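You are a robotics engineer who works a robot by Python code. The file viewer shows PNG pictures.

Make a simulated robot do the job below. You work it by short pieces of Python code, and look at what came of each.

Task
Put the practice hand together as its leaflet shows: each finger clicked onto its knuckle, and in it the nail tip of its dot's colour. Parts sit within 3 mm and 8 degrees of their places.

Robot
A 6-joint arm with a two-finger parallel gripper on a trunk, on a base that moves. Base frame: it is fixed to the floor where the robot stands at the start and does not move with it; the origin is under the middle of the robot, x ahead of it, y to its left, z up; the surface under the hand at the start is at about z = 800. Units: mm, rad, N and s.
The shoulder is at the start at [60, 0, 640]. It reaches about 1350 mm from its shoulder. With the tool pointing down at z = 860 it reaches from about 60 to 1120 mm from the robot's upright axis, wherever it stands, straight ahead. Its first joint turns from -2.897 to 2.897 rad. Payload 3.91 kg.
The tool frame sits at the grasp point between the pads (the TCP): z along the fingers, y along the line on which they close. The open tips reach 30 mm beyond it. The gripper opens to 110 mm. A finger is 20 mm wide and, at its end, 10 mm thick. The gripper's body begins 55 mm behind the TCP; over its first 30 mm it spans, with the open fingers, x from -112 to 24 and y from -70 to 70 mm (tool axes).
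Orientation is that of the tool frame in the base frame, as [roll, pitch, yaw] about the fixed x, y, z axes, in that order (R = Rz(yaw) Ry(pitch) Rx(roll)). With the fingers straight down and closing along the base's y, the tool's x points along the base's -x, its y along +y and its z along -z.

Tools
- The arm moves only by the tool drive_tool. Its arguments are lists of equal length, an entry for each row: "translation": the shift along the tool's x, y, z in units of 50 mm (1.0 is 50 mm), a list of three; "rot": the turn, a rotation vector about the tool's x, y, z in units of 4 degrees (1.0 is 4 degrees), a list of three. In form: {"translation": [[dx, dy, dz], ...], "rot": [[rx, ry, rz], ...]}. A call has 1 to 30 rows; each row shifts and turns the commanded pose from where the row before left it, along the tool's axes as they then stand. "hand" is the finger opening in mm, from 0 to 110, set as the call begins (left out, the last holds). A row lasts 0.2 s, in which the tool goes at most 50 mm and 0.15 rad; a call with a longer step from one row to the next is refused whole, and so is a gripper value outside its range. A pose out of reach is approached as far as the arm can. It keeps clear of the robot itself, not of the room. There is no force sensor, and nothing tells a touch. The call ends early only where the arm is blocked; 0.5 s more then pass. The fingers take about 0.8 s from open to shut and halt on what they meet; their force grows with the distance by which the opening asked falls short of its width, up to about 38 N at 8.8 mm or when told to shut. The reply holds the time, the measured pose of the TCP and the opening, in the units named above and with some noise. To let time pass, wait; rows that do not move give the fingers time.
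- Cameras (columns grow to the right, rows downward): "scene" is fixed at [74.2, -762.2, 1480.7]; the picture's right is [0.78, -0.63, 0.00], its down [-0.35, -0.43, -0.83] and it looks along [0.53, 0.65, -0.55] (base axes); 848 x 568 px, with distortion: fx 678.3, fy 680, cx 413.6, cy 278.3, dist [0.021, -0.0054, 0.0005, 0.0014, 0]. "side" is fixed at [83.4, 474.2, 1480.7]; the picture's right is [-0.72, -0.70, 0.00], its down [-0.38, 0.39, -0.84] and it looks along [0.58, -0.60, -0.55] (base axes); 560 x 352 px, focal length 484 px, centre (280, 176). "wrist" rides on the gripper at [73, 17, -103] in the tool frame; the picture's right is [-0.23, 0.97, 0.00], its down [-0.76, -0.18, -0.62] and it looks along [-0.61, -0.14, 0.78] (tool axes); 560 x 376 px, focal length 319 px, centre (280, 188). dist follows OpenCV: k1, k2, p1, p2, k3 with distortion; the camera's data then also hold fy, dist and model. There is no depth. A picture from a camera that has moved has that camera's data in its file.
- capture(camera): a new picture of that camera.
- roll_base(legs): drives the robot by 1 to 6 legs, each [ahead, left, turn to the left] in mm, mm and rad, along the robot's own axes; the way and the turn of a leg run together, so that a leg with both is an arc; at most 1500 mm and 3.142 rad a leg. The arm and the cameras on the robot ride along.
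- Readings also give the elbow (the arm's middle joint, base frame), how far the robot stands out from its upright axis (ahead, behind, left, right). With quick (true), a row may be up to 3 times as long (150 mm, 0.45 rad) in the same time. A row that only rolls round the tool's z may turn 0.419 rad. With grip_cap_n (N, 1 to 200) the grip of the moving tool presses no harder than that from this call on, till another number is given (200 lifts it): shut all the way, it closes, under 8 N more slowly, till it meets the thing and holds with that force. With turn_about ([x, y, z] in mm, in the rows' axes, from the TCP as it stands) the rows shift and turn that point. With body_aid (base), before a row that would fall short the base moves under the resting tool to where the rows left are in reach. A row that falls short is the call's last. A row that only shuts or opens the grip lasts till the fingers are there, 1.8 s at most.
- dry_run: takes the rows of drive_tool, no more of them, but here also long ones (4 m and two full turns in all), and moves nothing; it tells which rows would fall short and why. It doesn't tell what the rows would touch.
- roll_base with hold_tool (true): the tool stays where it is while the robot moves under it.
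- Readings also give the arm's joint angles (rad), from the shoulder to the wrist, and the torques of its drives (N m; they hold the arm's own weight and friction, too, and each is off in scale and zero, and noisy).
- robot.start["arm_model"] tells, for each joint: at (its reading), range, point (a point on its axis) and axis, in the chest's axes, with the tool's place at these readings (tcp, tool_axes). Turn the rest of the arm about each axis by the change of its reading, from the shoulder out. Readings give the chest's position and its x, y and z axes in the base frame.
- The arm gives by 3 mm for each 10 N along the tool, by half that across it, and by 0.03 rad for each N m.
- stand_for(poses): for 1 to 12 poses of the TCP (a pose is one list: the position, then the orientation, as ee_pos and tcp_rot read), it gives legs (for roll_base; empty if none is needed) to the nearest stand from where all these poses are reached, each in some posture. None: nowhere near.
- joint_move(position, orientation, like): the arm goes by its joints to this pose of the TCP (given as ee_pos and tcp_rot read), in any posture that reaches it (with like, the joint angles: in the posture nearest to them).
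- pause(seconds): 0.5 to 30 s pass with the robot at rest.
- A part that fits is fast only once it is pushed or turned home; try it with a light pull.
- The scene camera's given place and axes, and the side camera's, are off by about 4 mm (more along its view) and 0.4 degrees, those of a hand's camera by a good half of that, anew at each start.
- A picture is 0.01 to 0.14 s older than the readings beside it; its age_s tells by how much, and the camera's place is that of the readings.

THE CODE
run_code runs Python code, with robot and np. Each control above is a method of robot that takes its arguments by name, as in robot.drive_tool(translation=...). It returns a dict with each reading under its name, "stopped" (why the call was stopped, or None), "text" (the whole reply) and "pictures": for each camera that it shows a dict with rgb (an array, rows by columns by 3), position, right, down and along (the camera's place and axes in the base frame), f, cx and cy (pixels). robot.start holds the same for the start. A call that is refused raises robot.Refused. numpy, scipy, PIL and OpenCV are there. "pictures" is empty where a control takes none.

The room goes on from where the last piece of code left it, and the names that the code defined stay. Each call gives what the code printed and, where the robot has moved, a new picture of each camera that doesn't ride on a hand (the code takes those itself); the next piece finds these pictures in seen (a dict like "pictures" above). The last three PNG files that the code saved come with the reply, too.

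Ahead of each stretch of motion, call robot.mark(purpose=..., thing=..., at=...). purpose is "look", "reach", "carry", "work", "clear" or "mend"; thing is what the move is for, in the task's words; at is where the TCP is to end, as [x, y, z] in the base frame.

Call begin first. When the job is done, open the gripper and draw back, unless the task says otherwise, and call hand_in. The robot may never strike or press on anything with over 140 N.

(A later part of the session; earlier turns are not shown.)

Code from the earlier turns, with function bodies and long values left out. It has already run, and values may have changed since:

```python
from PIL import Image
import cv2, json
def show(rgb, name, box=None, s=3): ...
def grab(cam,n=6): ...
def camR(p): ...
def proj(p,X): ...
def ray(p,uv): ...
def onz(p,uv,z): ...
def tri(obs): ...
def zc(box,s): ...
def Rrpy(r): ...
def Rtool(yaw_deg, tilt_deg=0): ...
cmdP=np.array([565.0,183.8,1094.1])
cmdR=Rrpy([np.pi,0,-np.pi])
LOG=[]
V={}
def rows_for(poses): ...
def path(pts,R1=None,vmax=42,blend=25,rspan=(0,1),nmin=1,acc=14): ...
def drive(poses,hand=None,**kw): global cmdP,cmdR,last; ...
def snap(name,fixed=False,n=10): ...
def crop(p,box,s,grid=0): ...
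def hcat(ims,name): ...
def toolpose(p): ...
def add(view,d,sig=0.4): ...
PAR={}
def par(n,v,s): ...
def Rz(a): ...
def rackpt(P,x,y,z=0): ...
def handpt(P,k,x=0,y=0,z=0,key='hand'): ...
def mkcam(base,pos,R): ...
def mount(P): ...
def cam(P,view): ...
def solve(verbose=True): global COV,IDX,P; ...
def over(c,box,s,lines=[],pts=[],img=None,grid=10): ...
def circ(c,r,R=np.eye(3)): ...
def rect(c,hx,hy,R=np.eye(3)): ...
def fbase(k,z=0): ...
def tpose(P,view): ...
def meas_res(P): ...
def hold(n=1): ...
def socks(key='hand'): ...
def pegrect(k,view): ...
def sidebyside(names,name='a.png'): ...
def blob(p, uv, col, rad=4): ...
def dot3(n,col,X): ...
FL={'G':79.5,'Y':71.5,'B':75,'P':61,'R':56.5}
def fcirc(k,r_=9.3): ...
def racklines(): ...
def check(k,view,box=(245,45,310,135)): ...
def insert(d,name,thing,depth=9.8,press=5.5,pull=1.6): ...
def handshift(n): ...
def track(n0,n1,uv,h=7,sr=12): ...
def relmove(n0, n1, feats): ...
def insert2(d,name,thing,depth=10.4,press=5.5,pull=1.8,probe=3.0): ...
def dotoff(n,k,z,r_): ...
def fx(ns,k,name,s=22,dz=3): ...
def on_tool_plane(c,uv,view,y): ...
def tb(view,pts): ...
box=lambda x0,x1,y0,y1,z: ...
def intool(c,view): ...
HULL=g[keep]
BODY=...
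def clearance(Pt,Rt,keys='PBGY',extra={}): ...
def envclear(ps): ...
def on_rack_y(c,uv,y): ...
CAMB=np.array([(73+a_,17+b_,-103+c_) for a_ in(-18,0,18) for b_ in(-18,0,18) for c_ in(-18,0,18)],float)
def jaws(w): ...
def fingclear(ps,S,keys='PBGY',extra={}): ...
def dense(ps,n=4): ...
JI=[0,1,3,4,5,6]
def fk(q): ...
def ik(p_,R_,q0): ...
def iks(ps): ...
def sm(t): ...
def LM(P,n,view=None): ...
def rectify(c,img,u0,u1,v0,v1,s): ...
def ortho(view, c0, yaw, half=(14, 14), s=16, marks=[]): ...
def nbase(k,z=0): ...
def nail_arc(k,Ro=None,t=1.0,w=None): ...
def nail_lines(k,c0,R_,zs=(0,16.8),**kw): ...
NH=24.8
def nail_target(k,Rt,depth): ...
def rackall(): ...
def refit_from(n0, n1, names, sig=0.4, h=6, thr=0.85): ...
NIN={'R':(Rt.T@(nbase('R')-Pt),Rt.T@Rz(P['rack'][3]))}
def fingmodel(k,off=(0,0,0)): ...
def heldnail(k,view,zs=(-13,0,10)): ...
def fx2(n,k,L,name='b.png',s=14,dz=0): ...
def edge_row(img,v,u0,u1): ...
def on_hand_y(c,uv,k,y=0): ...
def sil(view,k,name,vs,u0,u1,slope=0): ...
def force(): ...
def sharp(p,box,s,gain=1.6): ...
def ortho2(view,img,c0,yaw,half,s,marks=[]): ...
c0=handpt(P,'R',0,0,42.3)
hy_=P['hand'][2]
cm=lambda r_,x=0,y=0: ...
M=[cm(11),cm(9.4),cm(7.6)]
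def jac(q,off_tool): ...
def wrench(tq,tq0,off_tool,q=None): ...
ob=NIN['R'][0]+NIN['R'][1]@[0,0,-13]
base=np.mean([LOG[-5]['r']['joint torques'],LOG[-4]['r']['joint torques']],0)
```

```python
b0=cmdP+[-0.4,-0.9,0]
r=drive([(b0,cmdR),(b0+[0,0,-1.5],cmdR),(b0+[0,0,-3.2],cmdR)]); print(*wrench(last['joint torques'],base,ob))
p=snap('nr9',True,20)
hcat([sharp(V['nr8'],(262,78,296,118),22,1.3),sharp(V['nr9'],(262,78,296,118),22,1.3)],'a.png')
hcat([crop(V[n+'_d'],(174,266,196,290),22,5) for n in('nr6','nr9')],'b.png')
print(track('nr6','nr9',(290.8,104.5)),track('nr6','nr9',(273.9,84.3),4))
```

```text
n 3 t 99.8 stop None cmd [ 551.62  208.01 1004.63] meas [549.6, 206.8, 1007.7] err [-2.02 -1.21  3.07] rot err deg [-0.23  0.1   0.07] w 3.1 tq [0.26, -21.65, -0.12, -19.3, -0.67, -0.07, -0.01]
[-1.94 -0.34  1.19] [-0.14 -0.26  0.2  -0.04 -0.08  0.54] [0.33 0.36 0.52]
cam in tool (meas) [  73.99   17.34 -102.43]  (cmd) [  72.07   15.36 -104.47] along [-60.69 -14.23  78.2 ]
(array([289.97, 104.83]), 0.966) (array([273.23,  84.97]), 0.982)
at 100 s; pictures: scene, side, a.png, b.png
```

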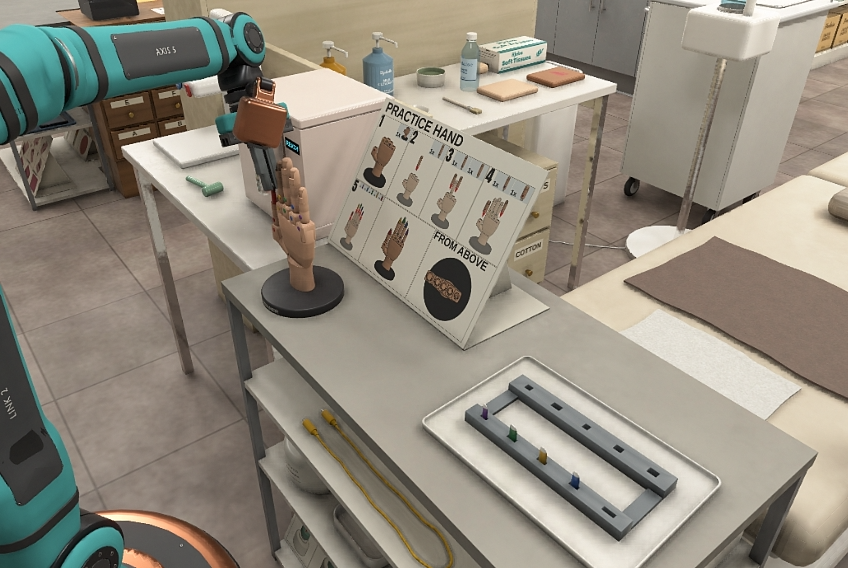

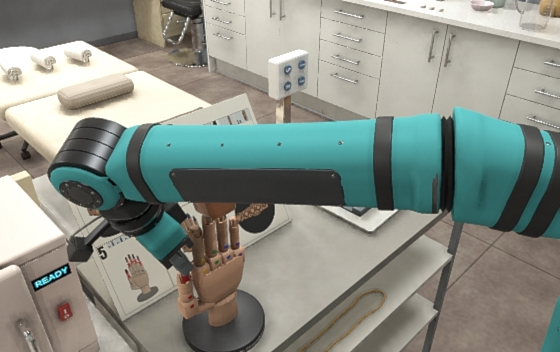

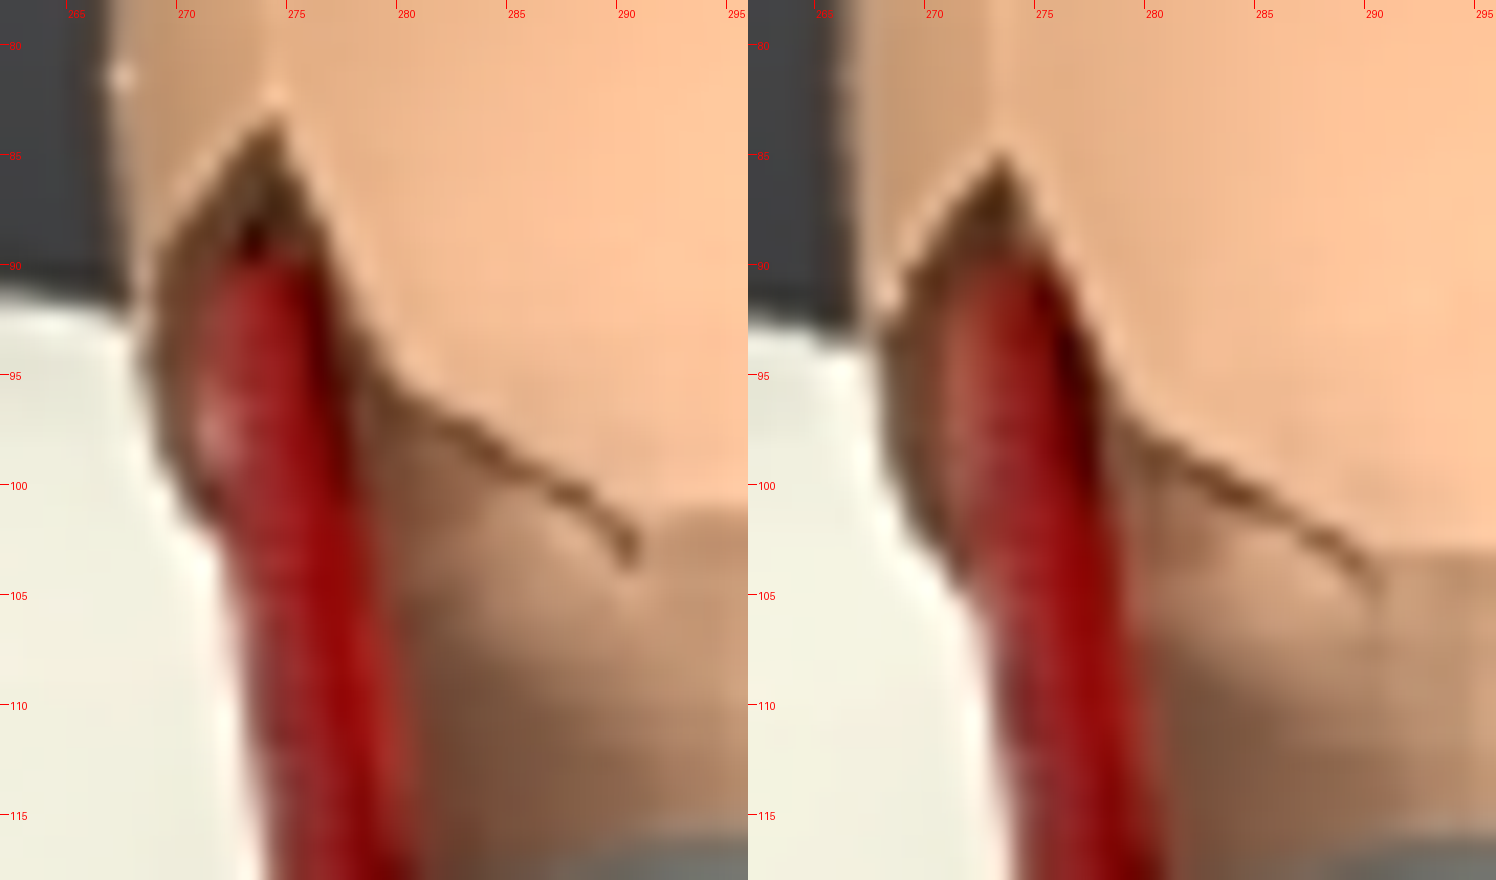

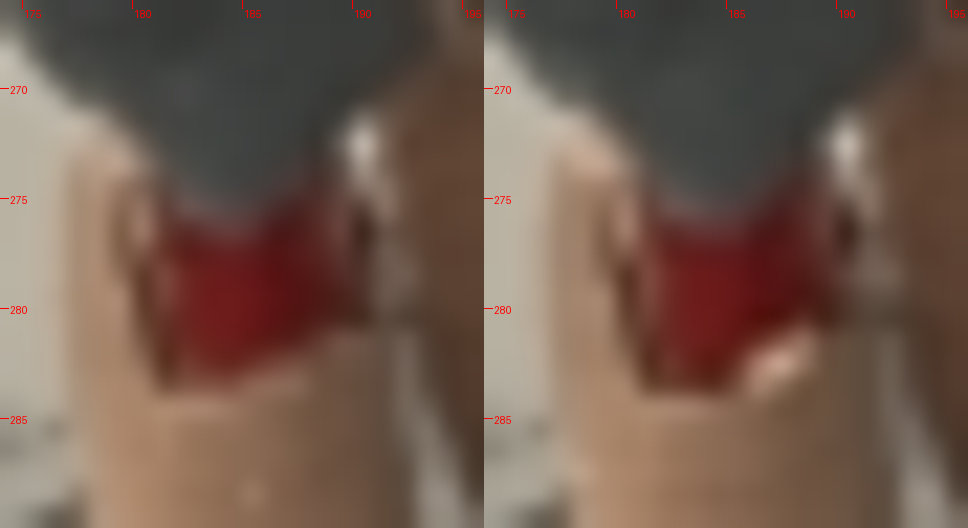

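```python
b0=cmdP+[-0.2,0,0]
r=drive([(cmdP+[0,0,-1.5],cmdR),(b0+[0,0,-3.5],cmdR)]); F=wrench(last['joint torques'],base,ob)[0]; print(F)
p=snap('nr10',True); ns=['nr9','nr10']
if F[2]<4:
    r=drive([(cmdP+[0,0,-z],cmdR) for z in(2.5,4.5)]); print(wrench(last['joint torques'],base,ob)[0])
    p=snap('nr11',True); ns.append('nr11')
hcat([crop(V[n],(250,70,315,145),7,10) for n in ns],'a.png')
hcat([crop(V[n+'_d'],(170,255,200,295),14,5) for n in ns],'b.png')
for n in ns[1:]: print(track('nr9',n,(273.3,85),4,14))
```

```text
n 2 t 100.5 stop None cmd [ 551.42  208.01 1001.13] meas [550.3, 207.1, 1002.7] err [-1.12 -0.91  1.57] rot err deg [-0.23  0.1   0.07] w 3.1 tq [0.25, -22.01, -0.23, -19.35, -0.63, -0.08, 0.01]
[-1.86 -0.52  0.94]
cam in tool (meas) [  72.09   17.9  -103.71]  (cmd) [  71.06   16.81 -104.49] along [-60.59 -14.2   78.27]
n 2 t 101.2 stop None cmd [551.42 208.01 996.63] meas [549.2, 208.8, 999.4] err [-2.22  0.79  2.77] rot err deg [-0.17 -0.02  0.11] w 3.1 tq [2.04, -21.79, -0.38, -18.19, -1.06, 0.3, -0.05]
[-1.49  2.48  2.43]
cam in tool (meas) [  70.47   18.2  -103.33]  (cmd) [  70.41   15.71 -105.96] along [-60.54 -14.38  78.28]
(array([274.13,  90.67]), 0.98)
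(array([274.47,  95.33]), 0.976)
at 101 s; pictures: scene, side, a.png, b.png
```

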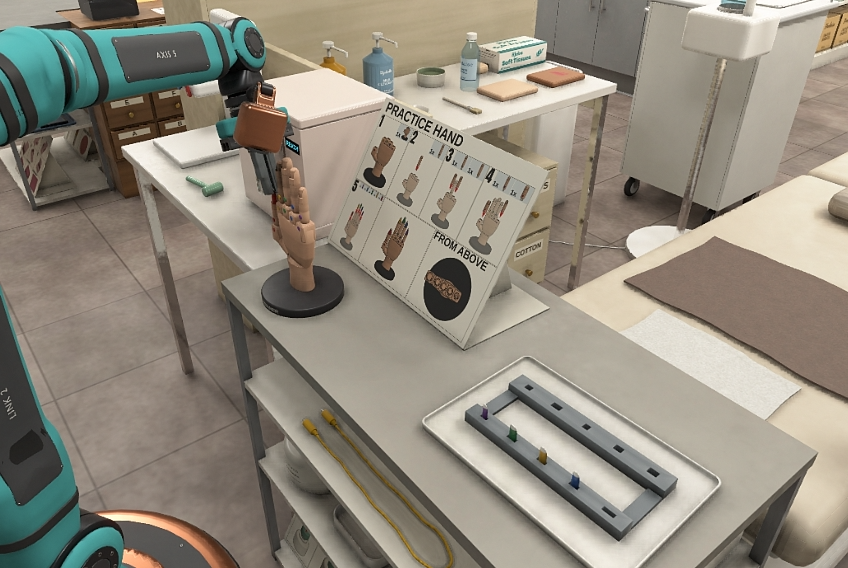

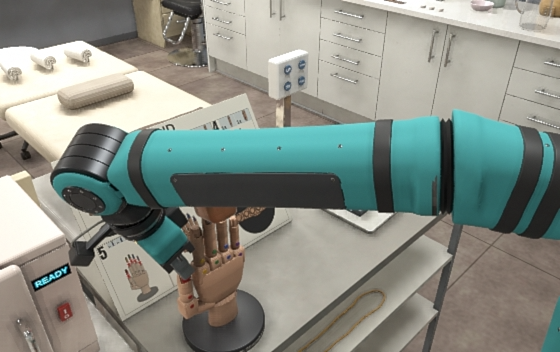

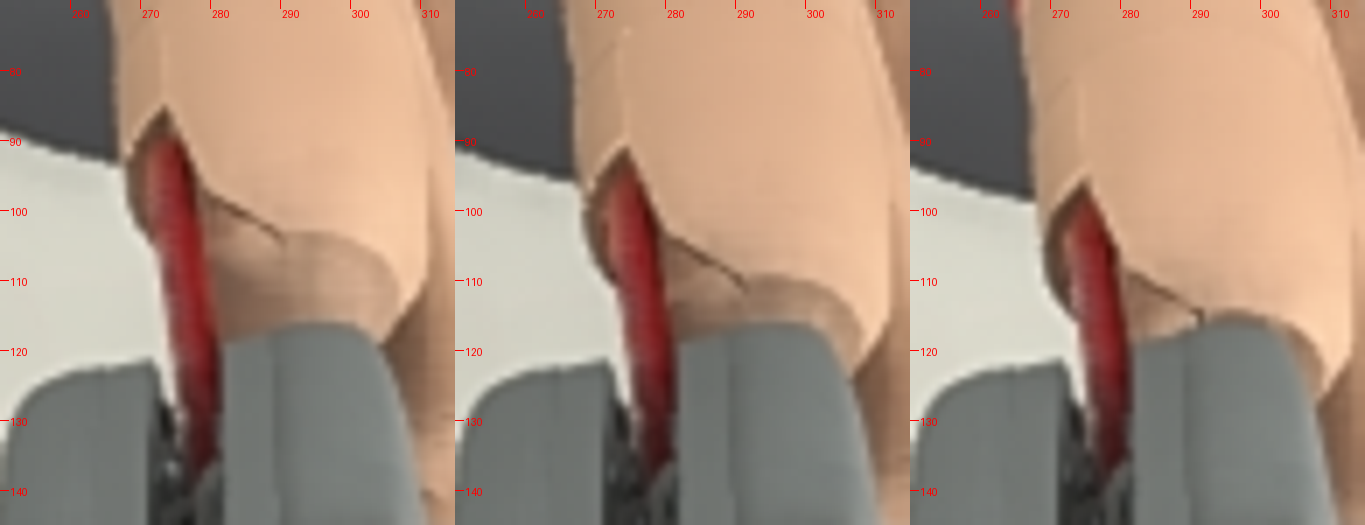

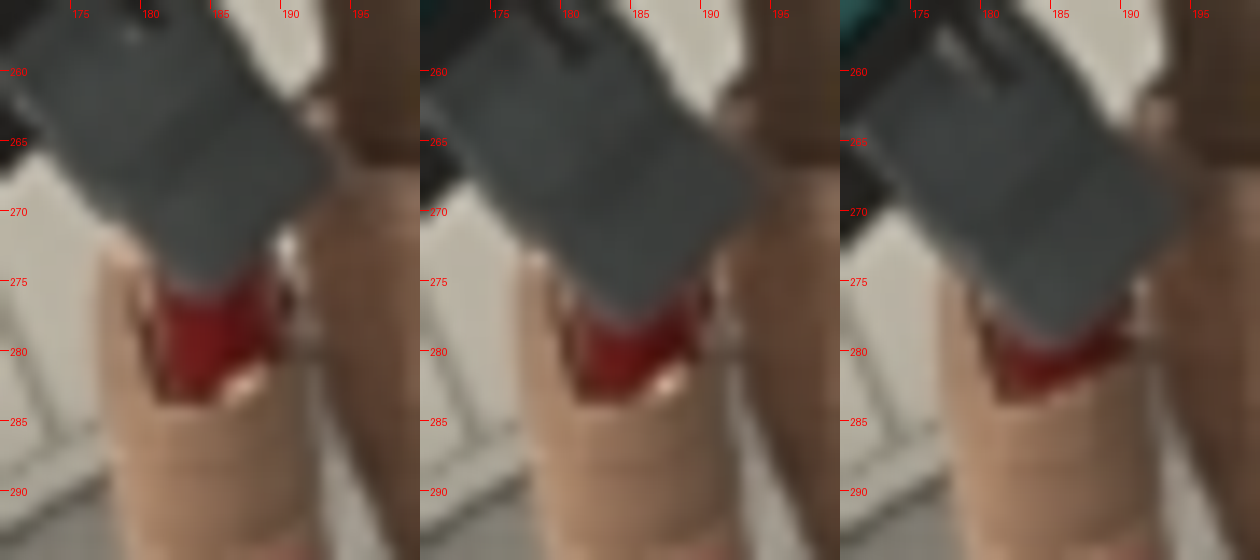

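```python
b0=cmdP+[-0.1,0.4,0]
r=drive([(b0+[0,0,-z],cmdR) for z in(1.5,3,3)]); print(wrench(last['joint torques'],base,ob)[0])
p=snap('nr12',True); print(track('nr11','nr12',(274.5,95.3),4,8),track('nr11','nr12',(278,134),4,4))
r=drive([(b0+[0,0,z],cmdR) for z in(-1,1,2.6)]); print(wrench(last['joint torques'],base,ob)[0])
p=snap('nr13',True); print(track('nr11','nr13',(274.5,95.3),4,8),track('nr11','nr13',(278,134),4,4))
ns=['nr11','nr12','nr13']
hcat([crop(V[n],(250,70,315,145),7,10) for n in ns],'a.png')
hcat([crop(V[n+'_s'],(260,175,290,215),14,5) for n in ns],'b.png')
```

```text
n 3 t 101.8 stop None cmd [551.32 208.41 993.63] meas [548.8, 206.1, 998.4] err [-2.52 -2.31  4.77] rot err deg [-0.23 -0.02 -0.12] w 3.1 tq [0.01, -19.04, -0.35, -16.59, -0.43, -0.06, -0.01]
[-1.34  0.42  6.19]
cam in tool (meas) [  74.6    17.87 -104.37]  (cmd) [  70.94   15.65 -107.57] along [-60.71 -13.97  78.23]
(array([274.83,  97.47]), 0.984) (array([278., 134.]), 0.982)
n 3 t 102.9 stop None cmd [551.32 208.41 999.23] meas [550.1, 208.2, 1000.5] err [-1.22 -0.21  1.27] rot err deg [-0.23  0.04 -0.03] w 3.1 tq [0.02, -22.38, -0.13, -20.5, -0.81, 0.22, -0.07]
[-1.4  -0.22 -1.  ]
cam in tool (meas) [  72.42   17.38 -103.72]  (cmd) [  72.11   16.26 -104.49] along [-60.6  -14.06  78.28]
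(array([274.33,  93.63]), 0.985) (array([278., 134.]), 0.985)
at 103 s; pictures: scene, side, a.png, b.png
```

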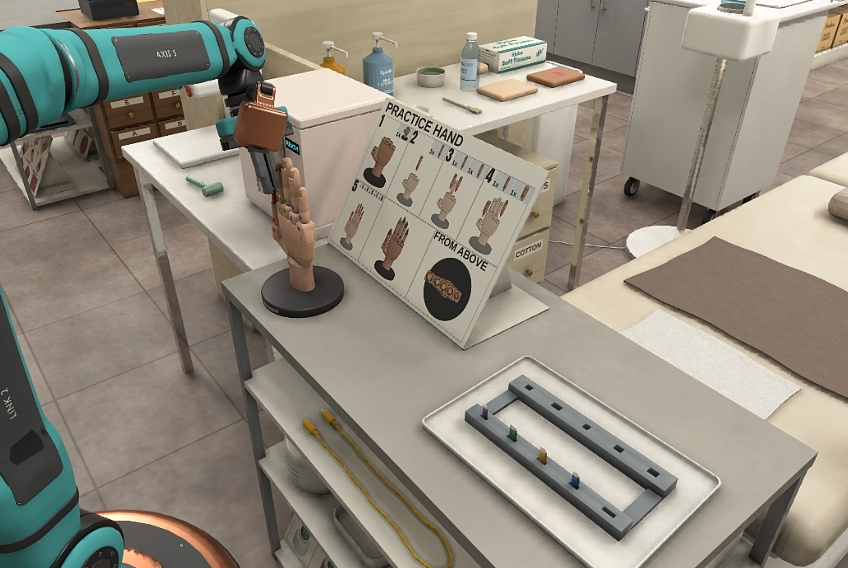

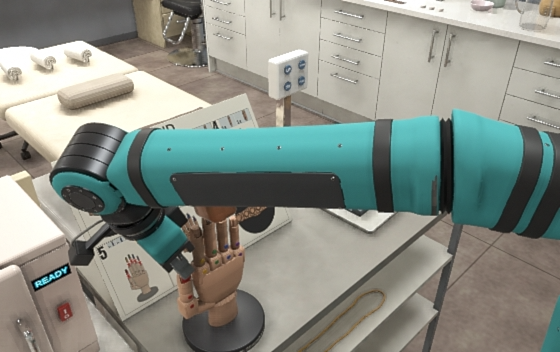

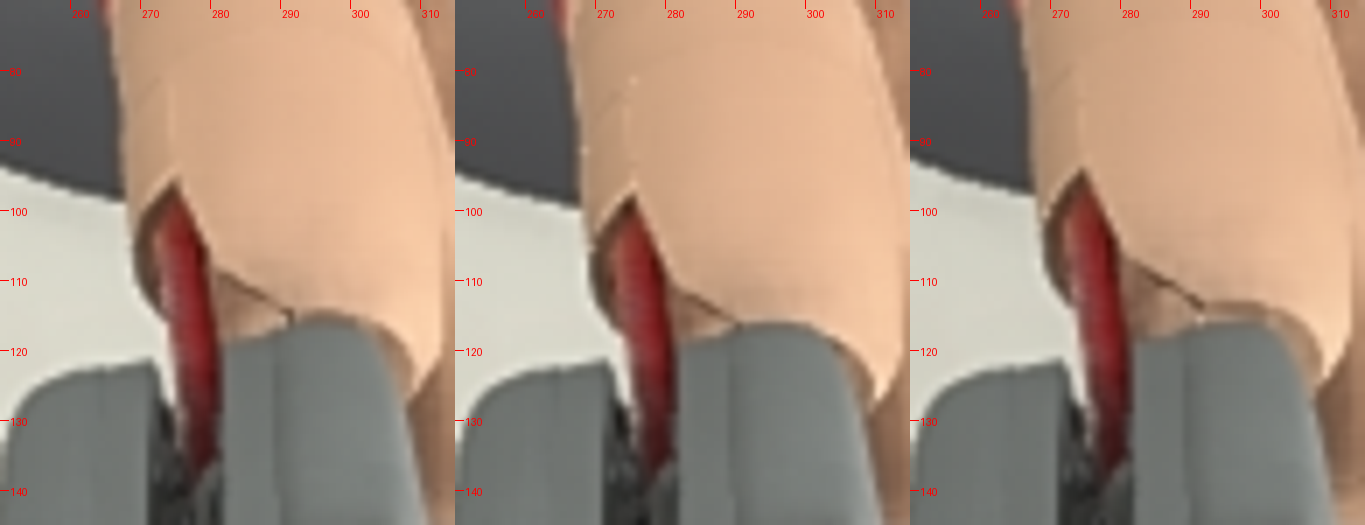

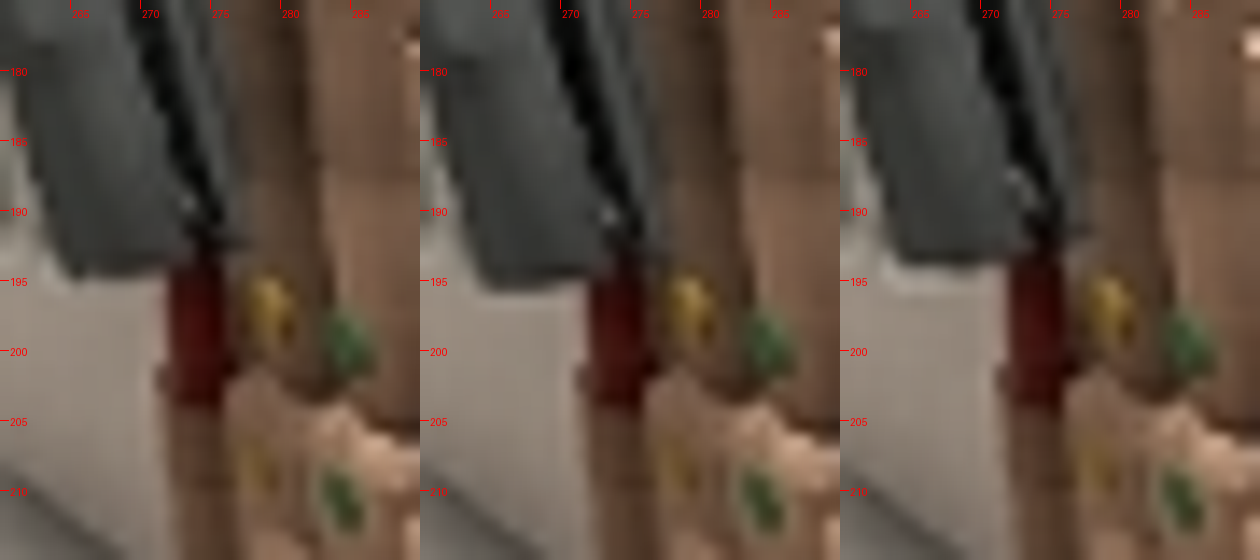

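```python
par('v_nr12',[0,0,2.5,0,0,0],[0.8,0.8,1.2]+[0.0007]*3); add('nr12',dict(lpR=(274.9,97.5)),0.3); solve(False)
Pt,Rt=tpose(P,'nr12'); Rh=Rz(P['hand'][2])
print(P['v_nr12'][:3])
for x in(9.5,5,0,-5,-9.5): print(x,Rh.T@(Pt+Rt@[x,6,P['pad'][1]]-handpt(P,'R',0,0,56.5)))
print('nail top',Rh.T@(Pt+Rt@(NIN['R'][0]+NIN['R'][1]@[0,0,24.8])-handpt(P,'R',0,0,56.5)))
Pt,Rt=tpose(P,'nr6'); print('rack-level point of nail at first contact, over the lip',Rh.T@(Pt+Rt@NIN['R'][0]-handpt(P,'R',0,0,42.3)))
hcat([crop(V['r6'],(255,150,320,205),12,5),rectify(cam(P,'h1'),V['h1']['rgb'],130,190,60,125,10)],'a.png')
```

```text
[-0.24 -0.56  3.37]
9.5 [-0.4   8.66 -0.65]
5 [-0.41  4.49  1.05]
0 [-0.42 -0.14  2.94]
-5 [-0.42 -4.76  4.83]
-9.5 [-0.43 -8.93  6.53]
nail top [-6.75 -0.87 13.8 ]
rack-level point of nail at first contact, over the lip [-6.86 -0.62 12.51]
at 103 s; pictures: a.png
```

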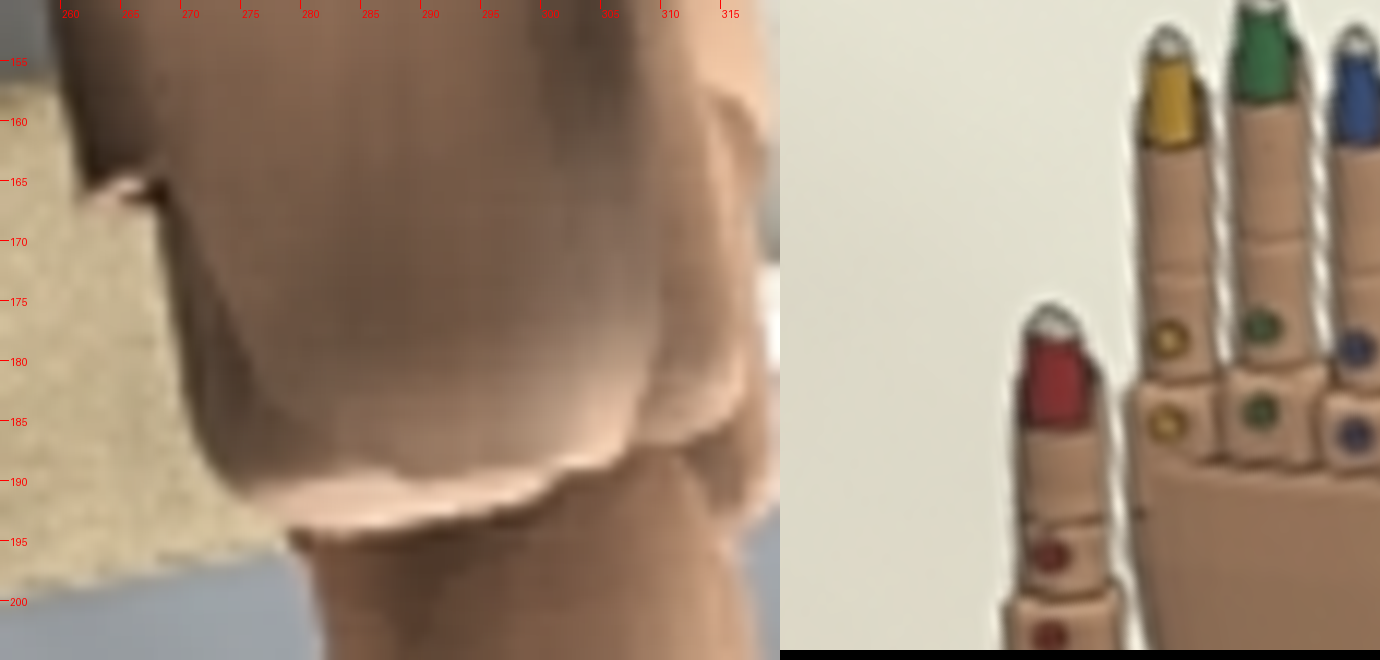

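```python
b0=cmdP+[-0.2,0,0]; b0[2]=995.6
r=drive([(b0+[0,0,-z],cmdR) for z in(0,2.5,5,5)]); print(wrench(last['joint torques'],base,ob)[0])
p=snap('nr14',True); print(track('nr11','nr14',(274.5,95.3),4,8),track('nr11','nr14',(278,134),4,4))
r=drive([(b0+[0,0,z],cmdR) for z in(-2,0.5,2.2)]); print(wrench(last['joint torques'],base,ob)[0])
p=snap('nr15',True); print(track('nr11','nr15',(274.5,95.3),4,8),track('nr11','nr15',(278,134),4,4))
ns=['nr12','nr14','nr15']
hcat([crop(V[n],(250,70,315,145),7,10) for n in ns],'a.png')
```

```text
n 4 t 103.7 stop None cmd [551.12 208.41 990.6 ] meas [549.5, 207.7, 998.5] err [-1.62 -0.71  7.9 ] rot err deg [-0.25 -0.29  0.05] w 3.1 tq [-1.59, -15.67, -0.44, -12.56, 1.09, -0.16, -0.09]
[ 1.44 -2.26 13.6 ]
cam in tool (meas) [  73.79   17.16 -102.88]  (cmd) [  70.49   15.14 -109.69] along [-60.81 -14.23  78.1 ]
(array([274.83,  97.63]), 0.979) (array([278., 134.]), 0.994)
n 3 t 104.8 stop None cmd [551.12 208.41 997.8 ] meas [550.5, 206.5, 998.4] err [-0.62 -1.91  0.6 ] rot err deg [-0.18 -0.18  0.01] w 3.1 tq [-1.41, -23.87, -0.31, -20.18, -0.21, 0.66, -0.12]
[ 1.42 -1.69 -1.91]
cam in tool (meas) [  73.23   16.06 -104.08]  (cmd) [  71.5    15.3  -103.74] along [-60.89 -14.16  78.04]
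(array([274.83,  95.97]), 0.98) (array([278., 134.]), 0.947)
at 105 s; pictures: scene, side, a.png
```

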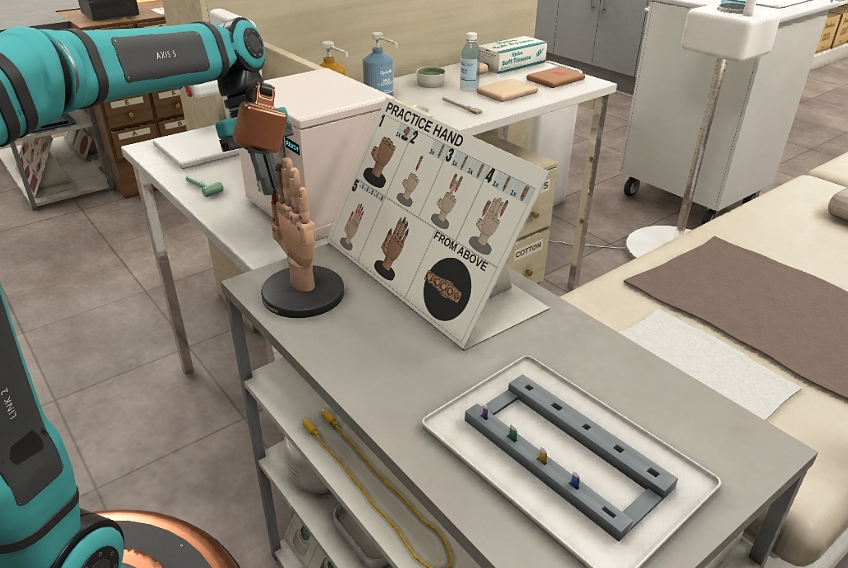

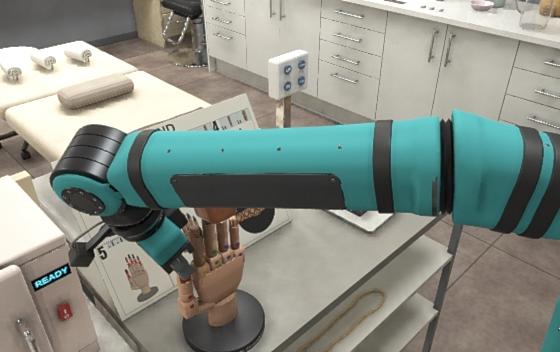

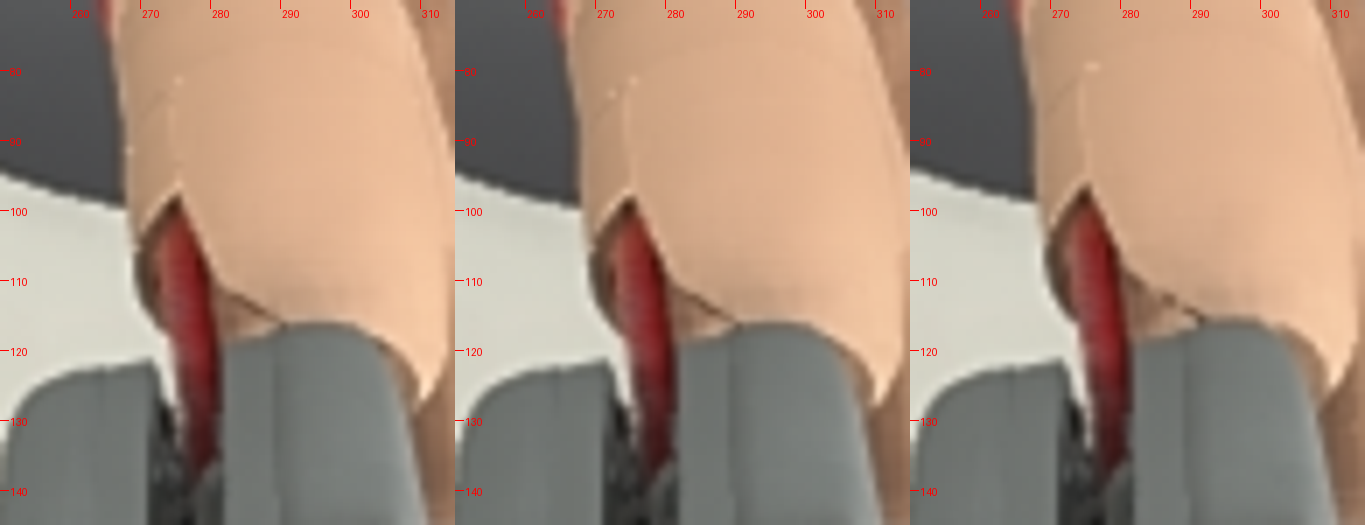

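```python
r=drive([(b0+[0,0,z],cmdR) for z in(0.5,-0.6)]); print(wrench(last['joint torques'],base,ob)[0])
p=snap('nr16'); print(track('nr11','nr16',(274.5,95.3),4,8))
robot.mark(purpose='clear',thing='red nail tip',at=cmdP.round().tolist())
r=drive(hold(1),hand=20)
p=snap('nr17',True,20); print(track('nr11','nr17',(274.5,95.3),4,8))
par('v_nr17',[0,0,0.5,0,0,0],[0.8,0.8,0.8]+[0.0007]*3)
hcat([crop(V[n],(250,80,315,175),9,10) for n in('nr2','nr17')],'a.png')
```

```text
n 2 t 105.3 stop None cmd [551.12 208.41 995.  ] meas [549.6, 207.0, 998.2] err [-1.52 -1.41  3.2 ] rot err deg [-0.18 -0.13 -0.02] w 3.1 tq [-0.19, -20.98, -0.18, -18.69, -0.16, 0.1, -0.03]
[-0.48 -1.27  2.42]
cam in tool (meas) [  72.17   16.81 -103.88]  (cmd) [  69.89   15.23 -106.11] along [-60.76 -14.25  78.13]
(array([275.  ,  97.63]), 0.984)
n 1 t 105.9 stop None cmd [551.12 208.41 995.  ] meas [549.5, 207.2, 997.9] err [-1.62 -1.21  2.9 ] rot err deg [-0.29 -0.02  0.06] w 19.9 tq [-0.44, -21.35, -0.31, -18.45, -0.47, 0.37, 0.01]
cam in tool (meas) [  72.11   17.01 -103.9 ]  (cmd) [  70.36   15.31 -105.76] along [-60.65 -14.31  78.2 ]
(array([275.5,  98.3]), 0.99)
at 107 s; pictures: scene, side, a.png
```

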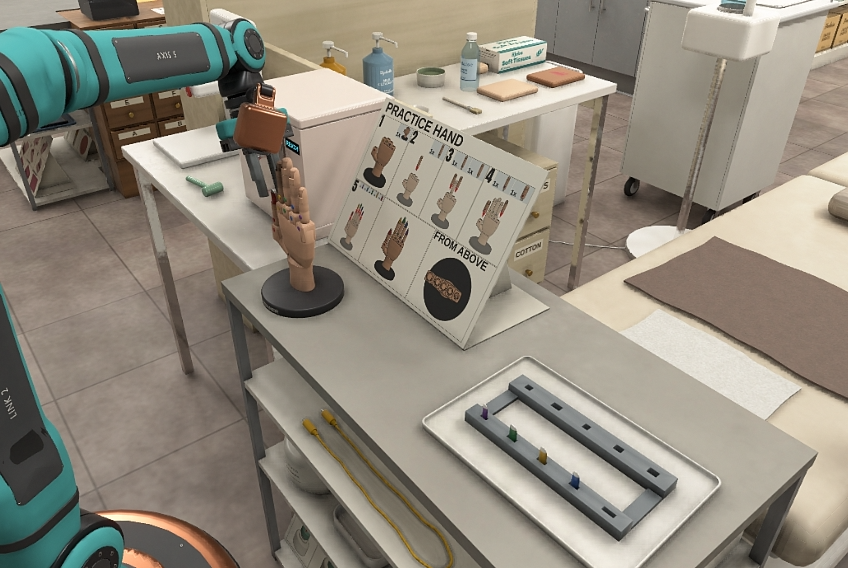

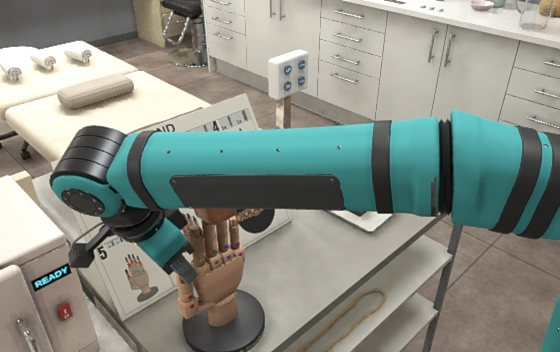

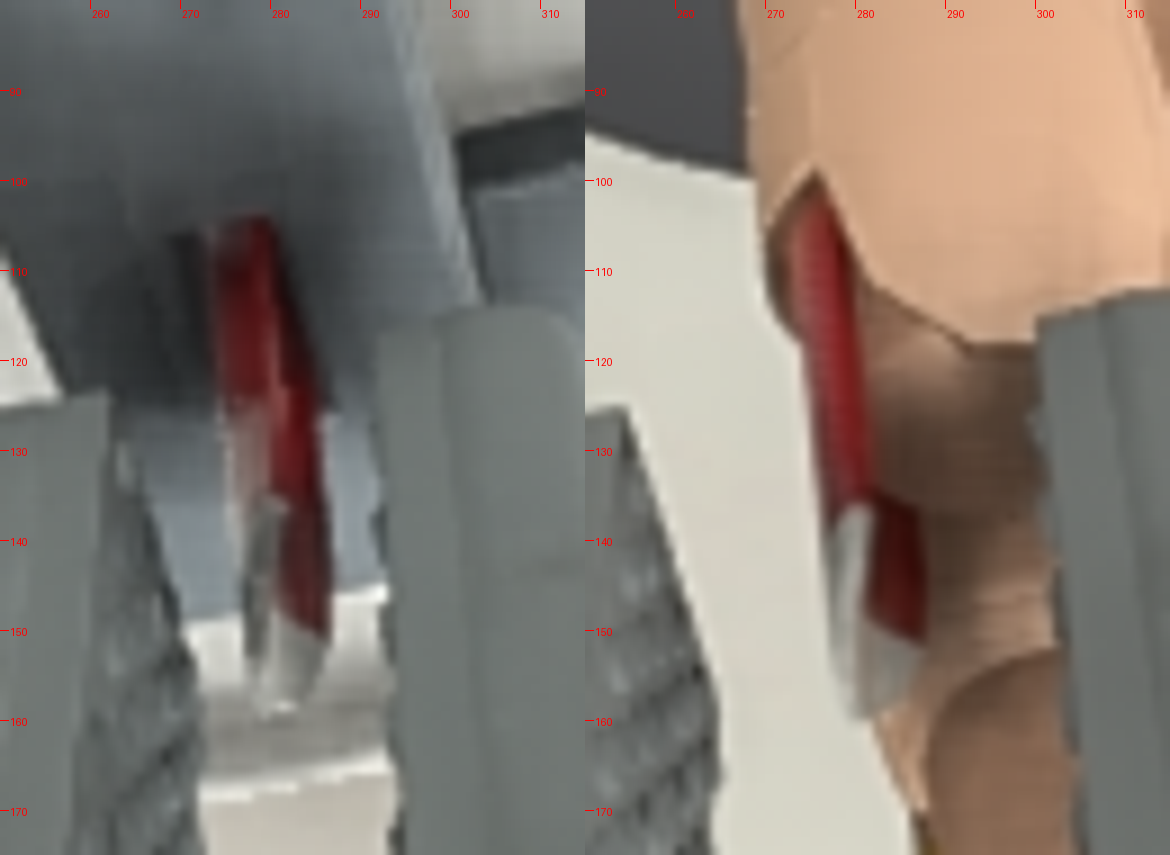

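```python
ims=[np.array(rectify(cam(P,n),V[n]['rgb'],135,215,45,135,12)).astype(np.float32) for n in('h1','h2','h3','h6','y3','y5','b3','b5','b7','p3','p6','y4a','h4','b4a')]
ref=cv2.cvtColor(ims[0],cv2.COLOR_RGB2GRAY); acc=[ims[0]]
for I in ims[1:]:
    Wm=np.eye(2,3,dtype=np.float32)
    try:
        cc,Wm=cv2.findTransformECC(ref,cv2.cvtColor(I,cv2.COLOR_RGB2GRAY),Wm,cv2.MOTION_AFFINE,(3,200,1e-6),None,5)
        if cc>0.97: acc.append(cv2.warpAffine(I,Wm,ref.shape[::-1],flags=cv2.INTER_CUBIC|cv2.WARP_INVERSE_MAP,borderMode=cv2.BORDER_REPLICATE))
    except Exception as e: pass
print(len(acc)); A=np.mean(acc,0); A=np.clip(A+1.2*(A-cv2.GaussianBlur(A,(0,0),7)),0,255).astype(np.uint8); Image.fromarray(A).save('a.png')
```

```text
3
at 107 s; pictures: a.png
```

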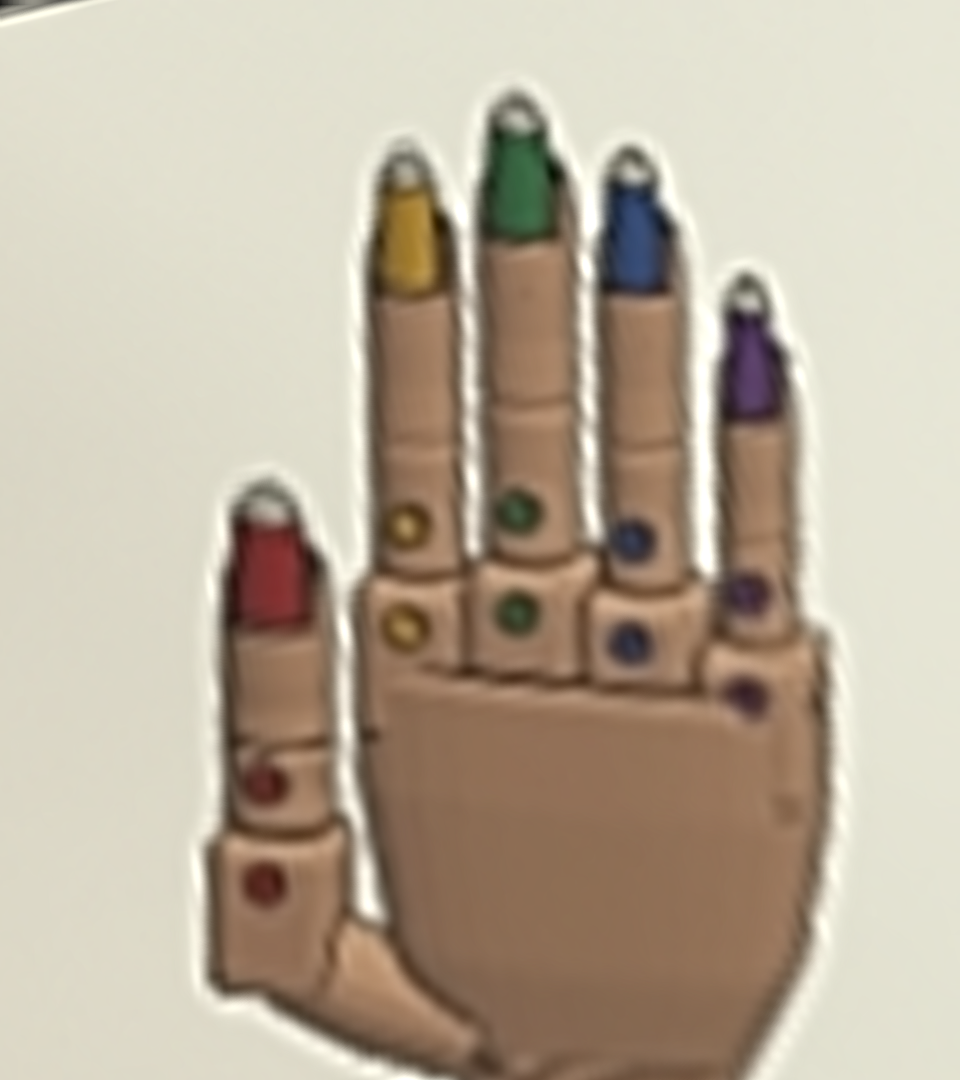

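```python
FL.update(G=79.6,Y=71.4,B=74.3,P=59.8); OUT=13.8
THN=15; DEP=10.5
RKn=Rtool(np.degrees(P['rack'][3]),THN)
gN=nbase('Y',NH-DEP)-RKn[:,2]*30-P['off']+[1.0,0.2,-0.9]
ps=path([cmdP+[0,3,30],[551,208,1100],[553,60,1100],[gN[0],gN[1]+14,925],[gN[0],gN[1]+3,gN[2]+25],gN],RKn,vmax=47,blend=[10,35,45,25,6],rspan=(.1,.6),acc=11)
dn=dense(ps); print(len(ps),iks(ps)[:,5].max(),[fingclear(dn,S,'PBGY') for S in(HULL[::7],BODY,CAMB,jaws(20))])
dr=robot.dry_run(translation=rows_for(ps)[0],rot=rows_for(ps)[1])['text']; print(dr); assert dr.startswith('every') and fingclear(dn,jaws(20))[0]>8
robot.mark(purpose='reach',thing='yellow nail tip',at=gN.round().tolist())
r=drive(ps)
p=snap('ny1',True)
over(cam(P,'ny1'),(200,0,480,230),5.5,rackall()).save('a.png')
hcat([crop(V['ny1_d'],(170,200,255,325),8,10),over(cam(P,'D'),(172,255,200,295),20,nail_lines('R',handpt(P,'R',-7.0,0,56.5+OUT-NH),Rz(P['hand'][2]),(-3,16.8))+[[handpt(P,'R',-8.5,0,60),handpt(P,'R',-8.5,0,56.5+OUT)]],img=V['ny1_d'])],'b.png')
handshift('ny1')
```

```text
21 1.7618224070441806 [(9.5, 'G', 0), (31.4, 'Y', 0), (82.4, 'G', 34), (13.2, 'Y', 0)]
every row is in reach
n 21 t 112.0 stop None cmd [ 578.25 -393.15  861.72] meas [576.6, -396.2, 863.8] err [-1.65 -3.05  2.08] rot err deg [-0.01 -0.09 -0.33] w 19.6 tq [-0.61, -31.14, -0.06, -19.21, -0.3, -0.02, -0.04]
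cam in tool (meas) [  73.56   17.74 -101.7 ]  (cmd) [  70.03   16.45 -102.91] along [-60.65 -14.21  78.22]
P [-0.01  0.03] B [-0.11  0.  ] G [-0.34  0.07] Y [-0.12 -0.01] R [-0.15 -0.09]
at 112 s; pictures: scene, side, a.png, b.png
```

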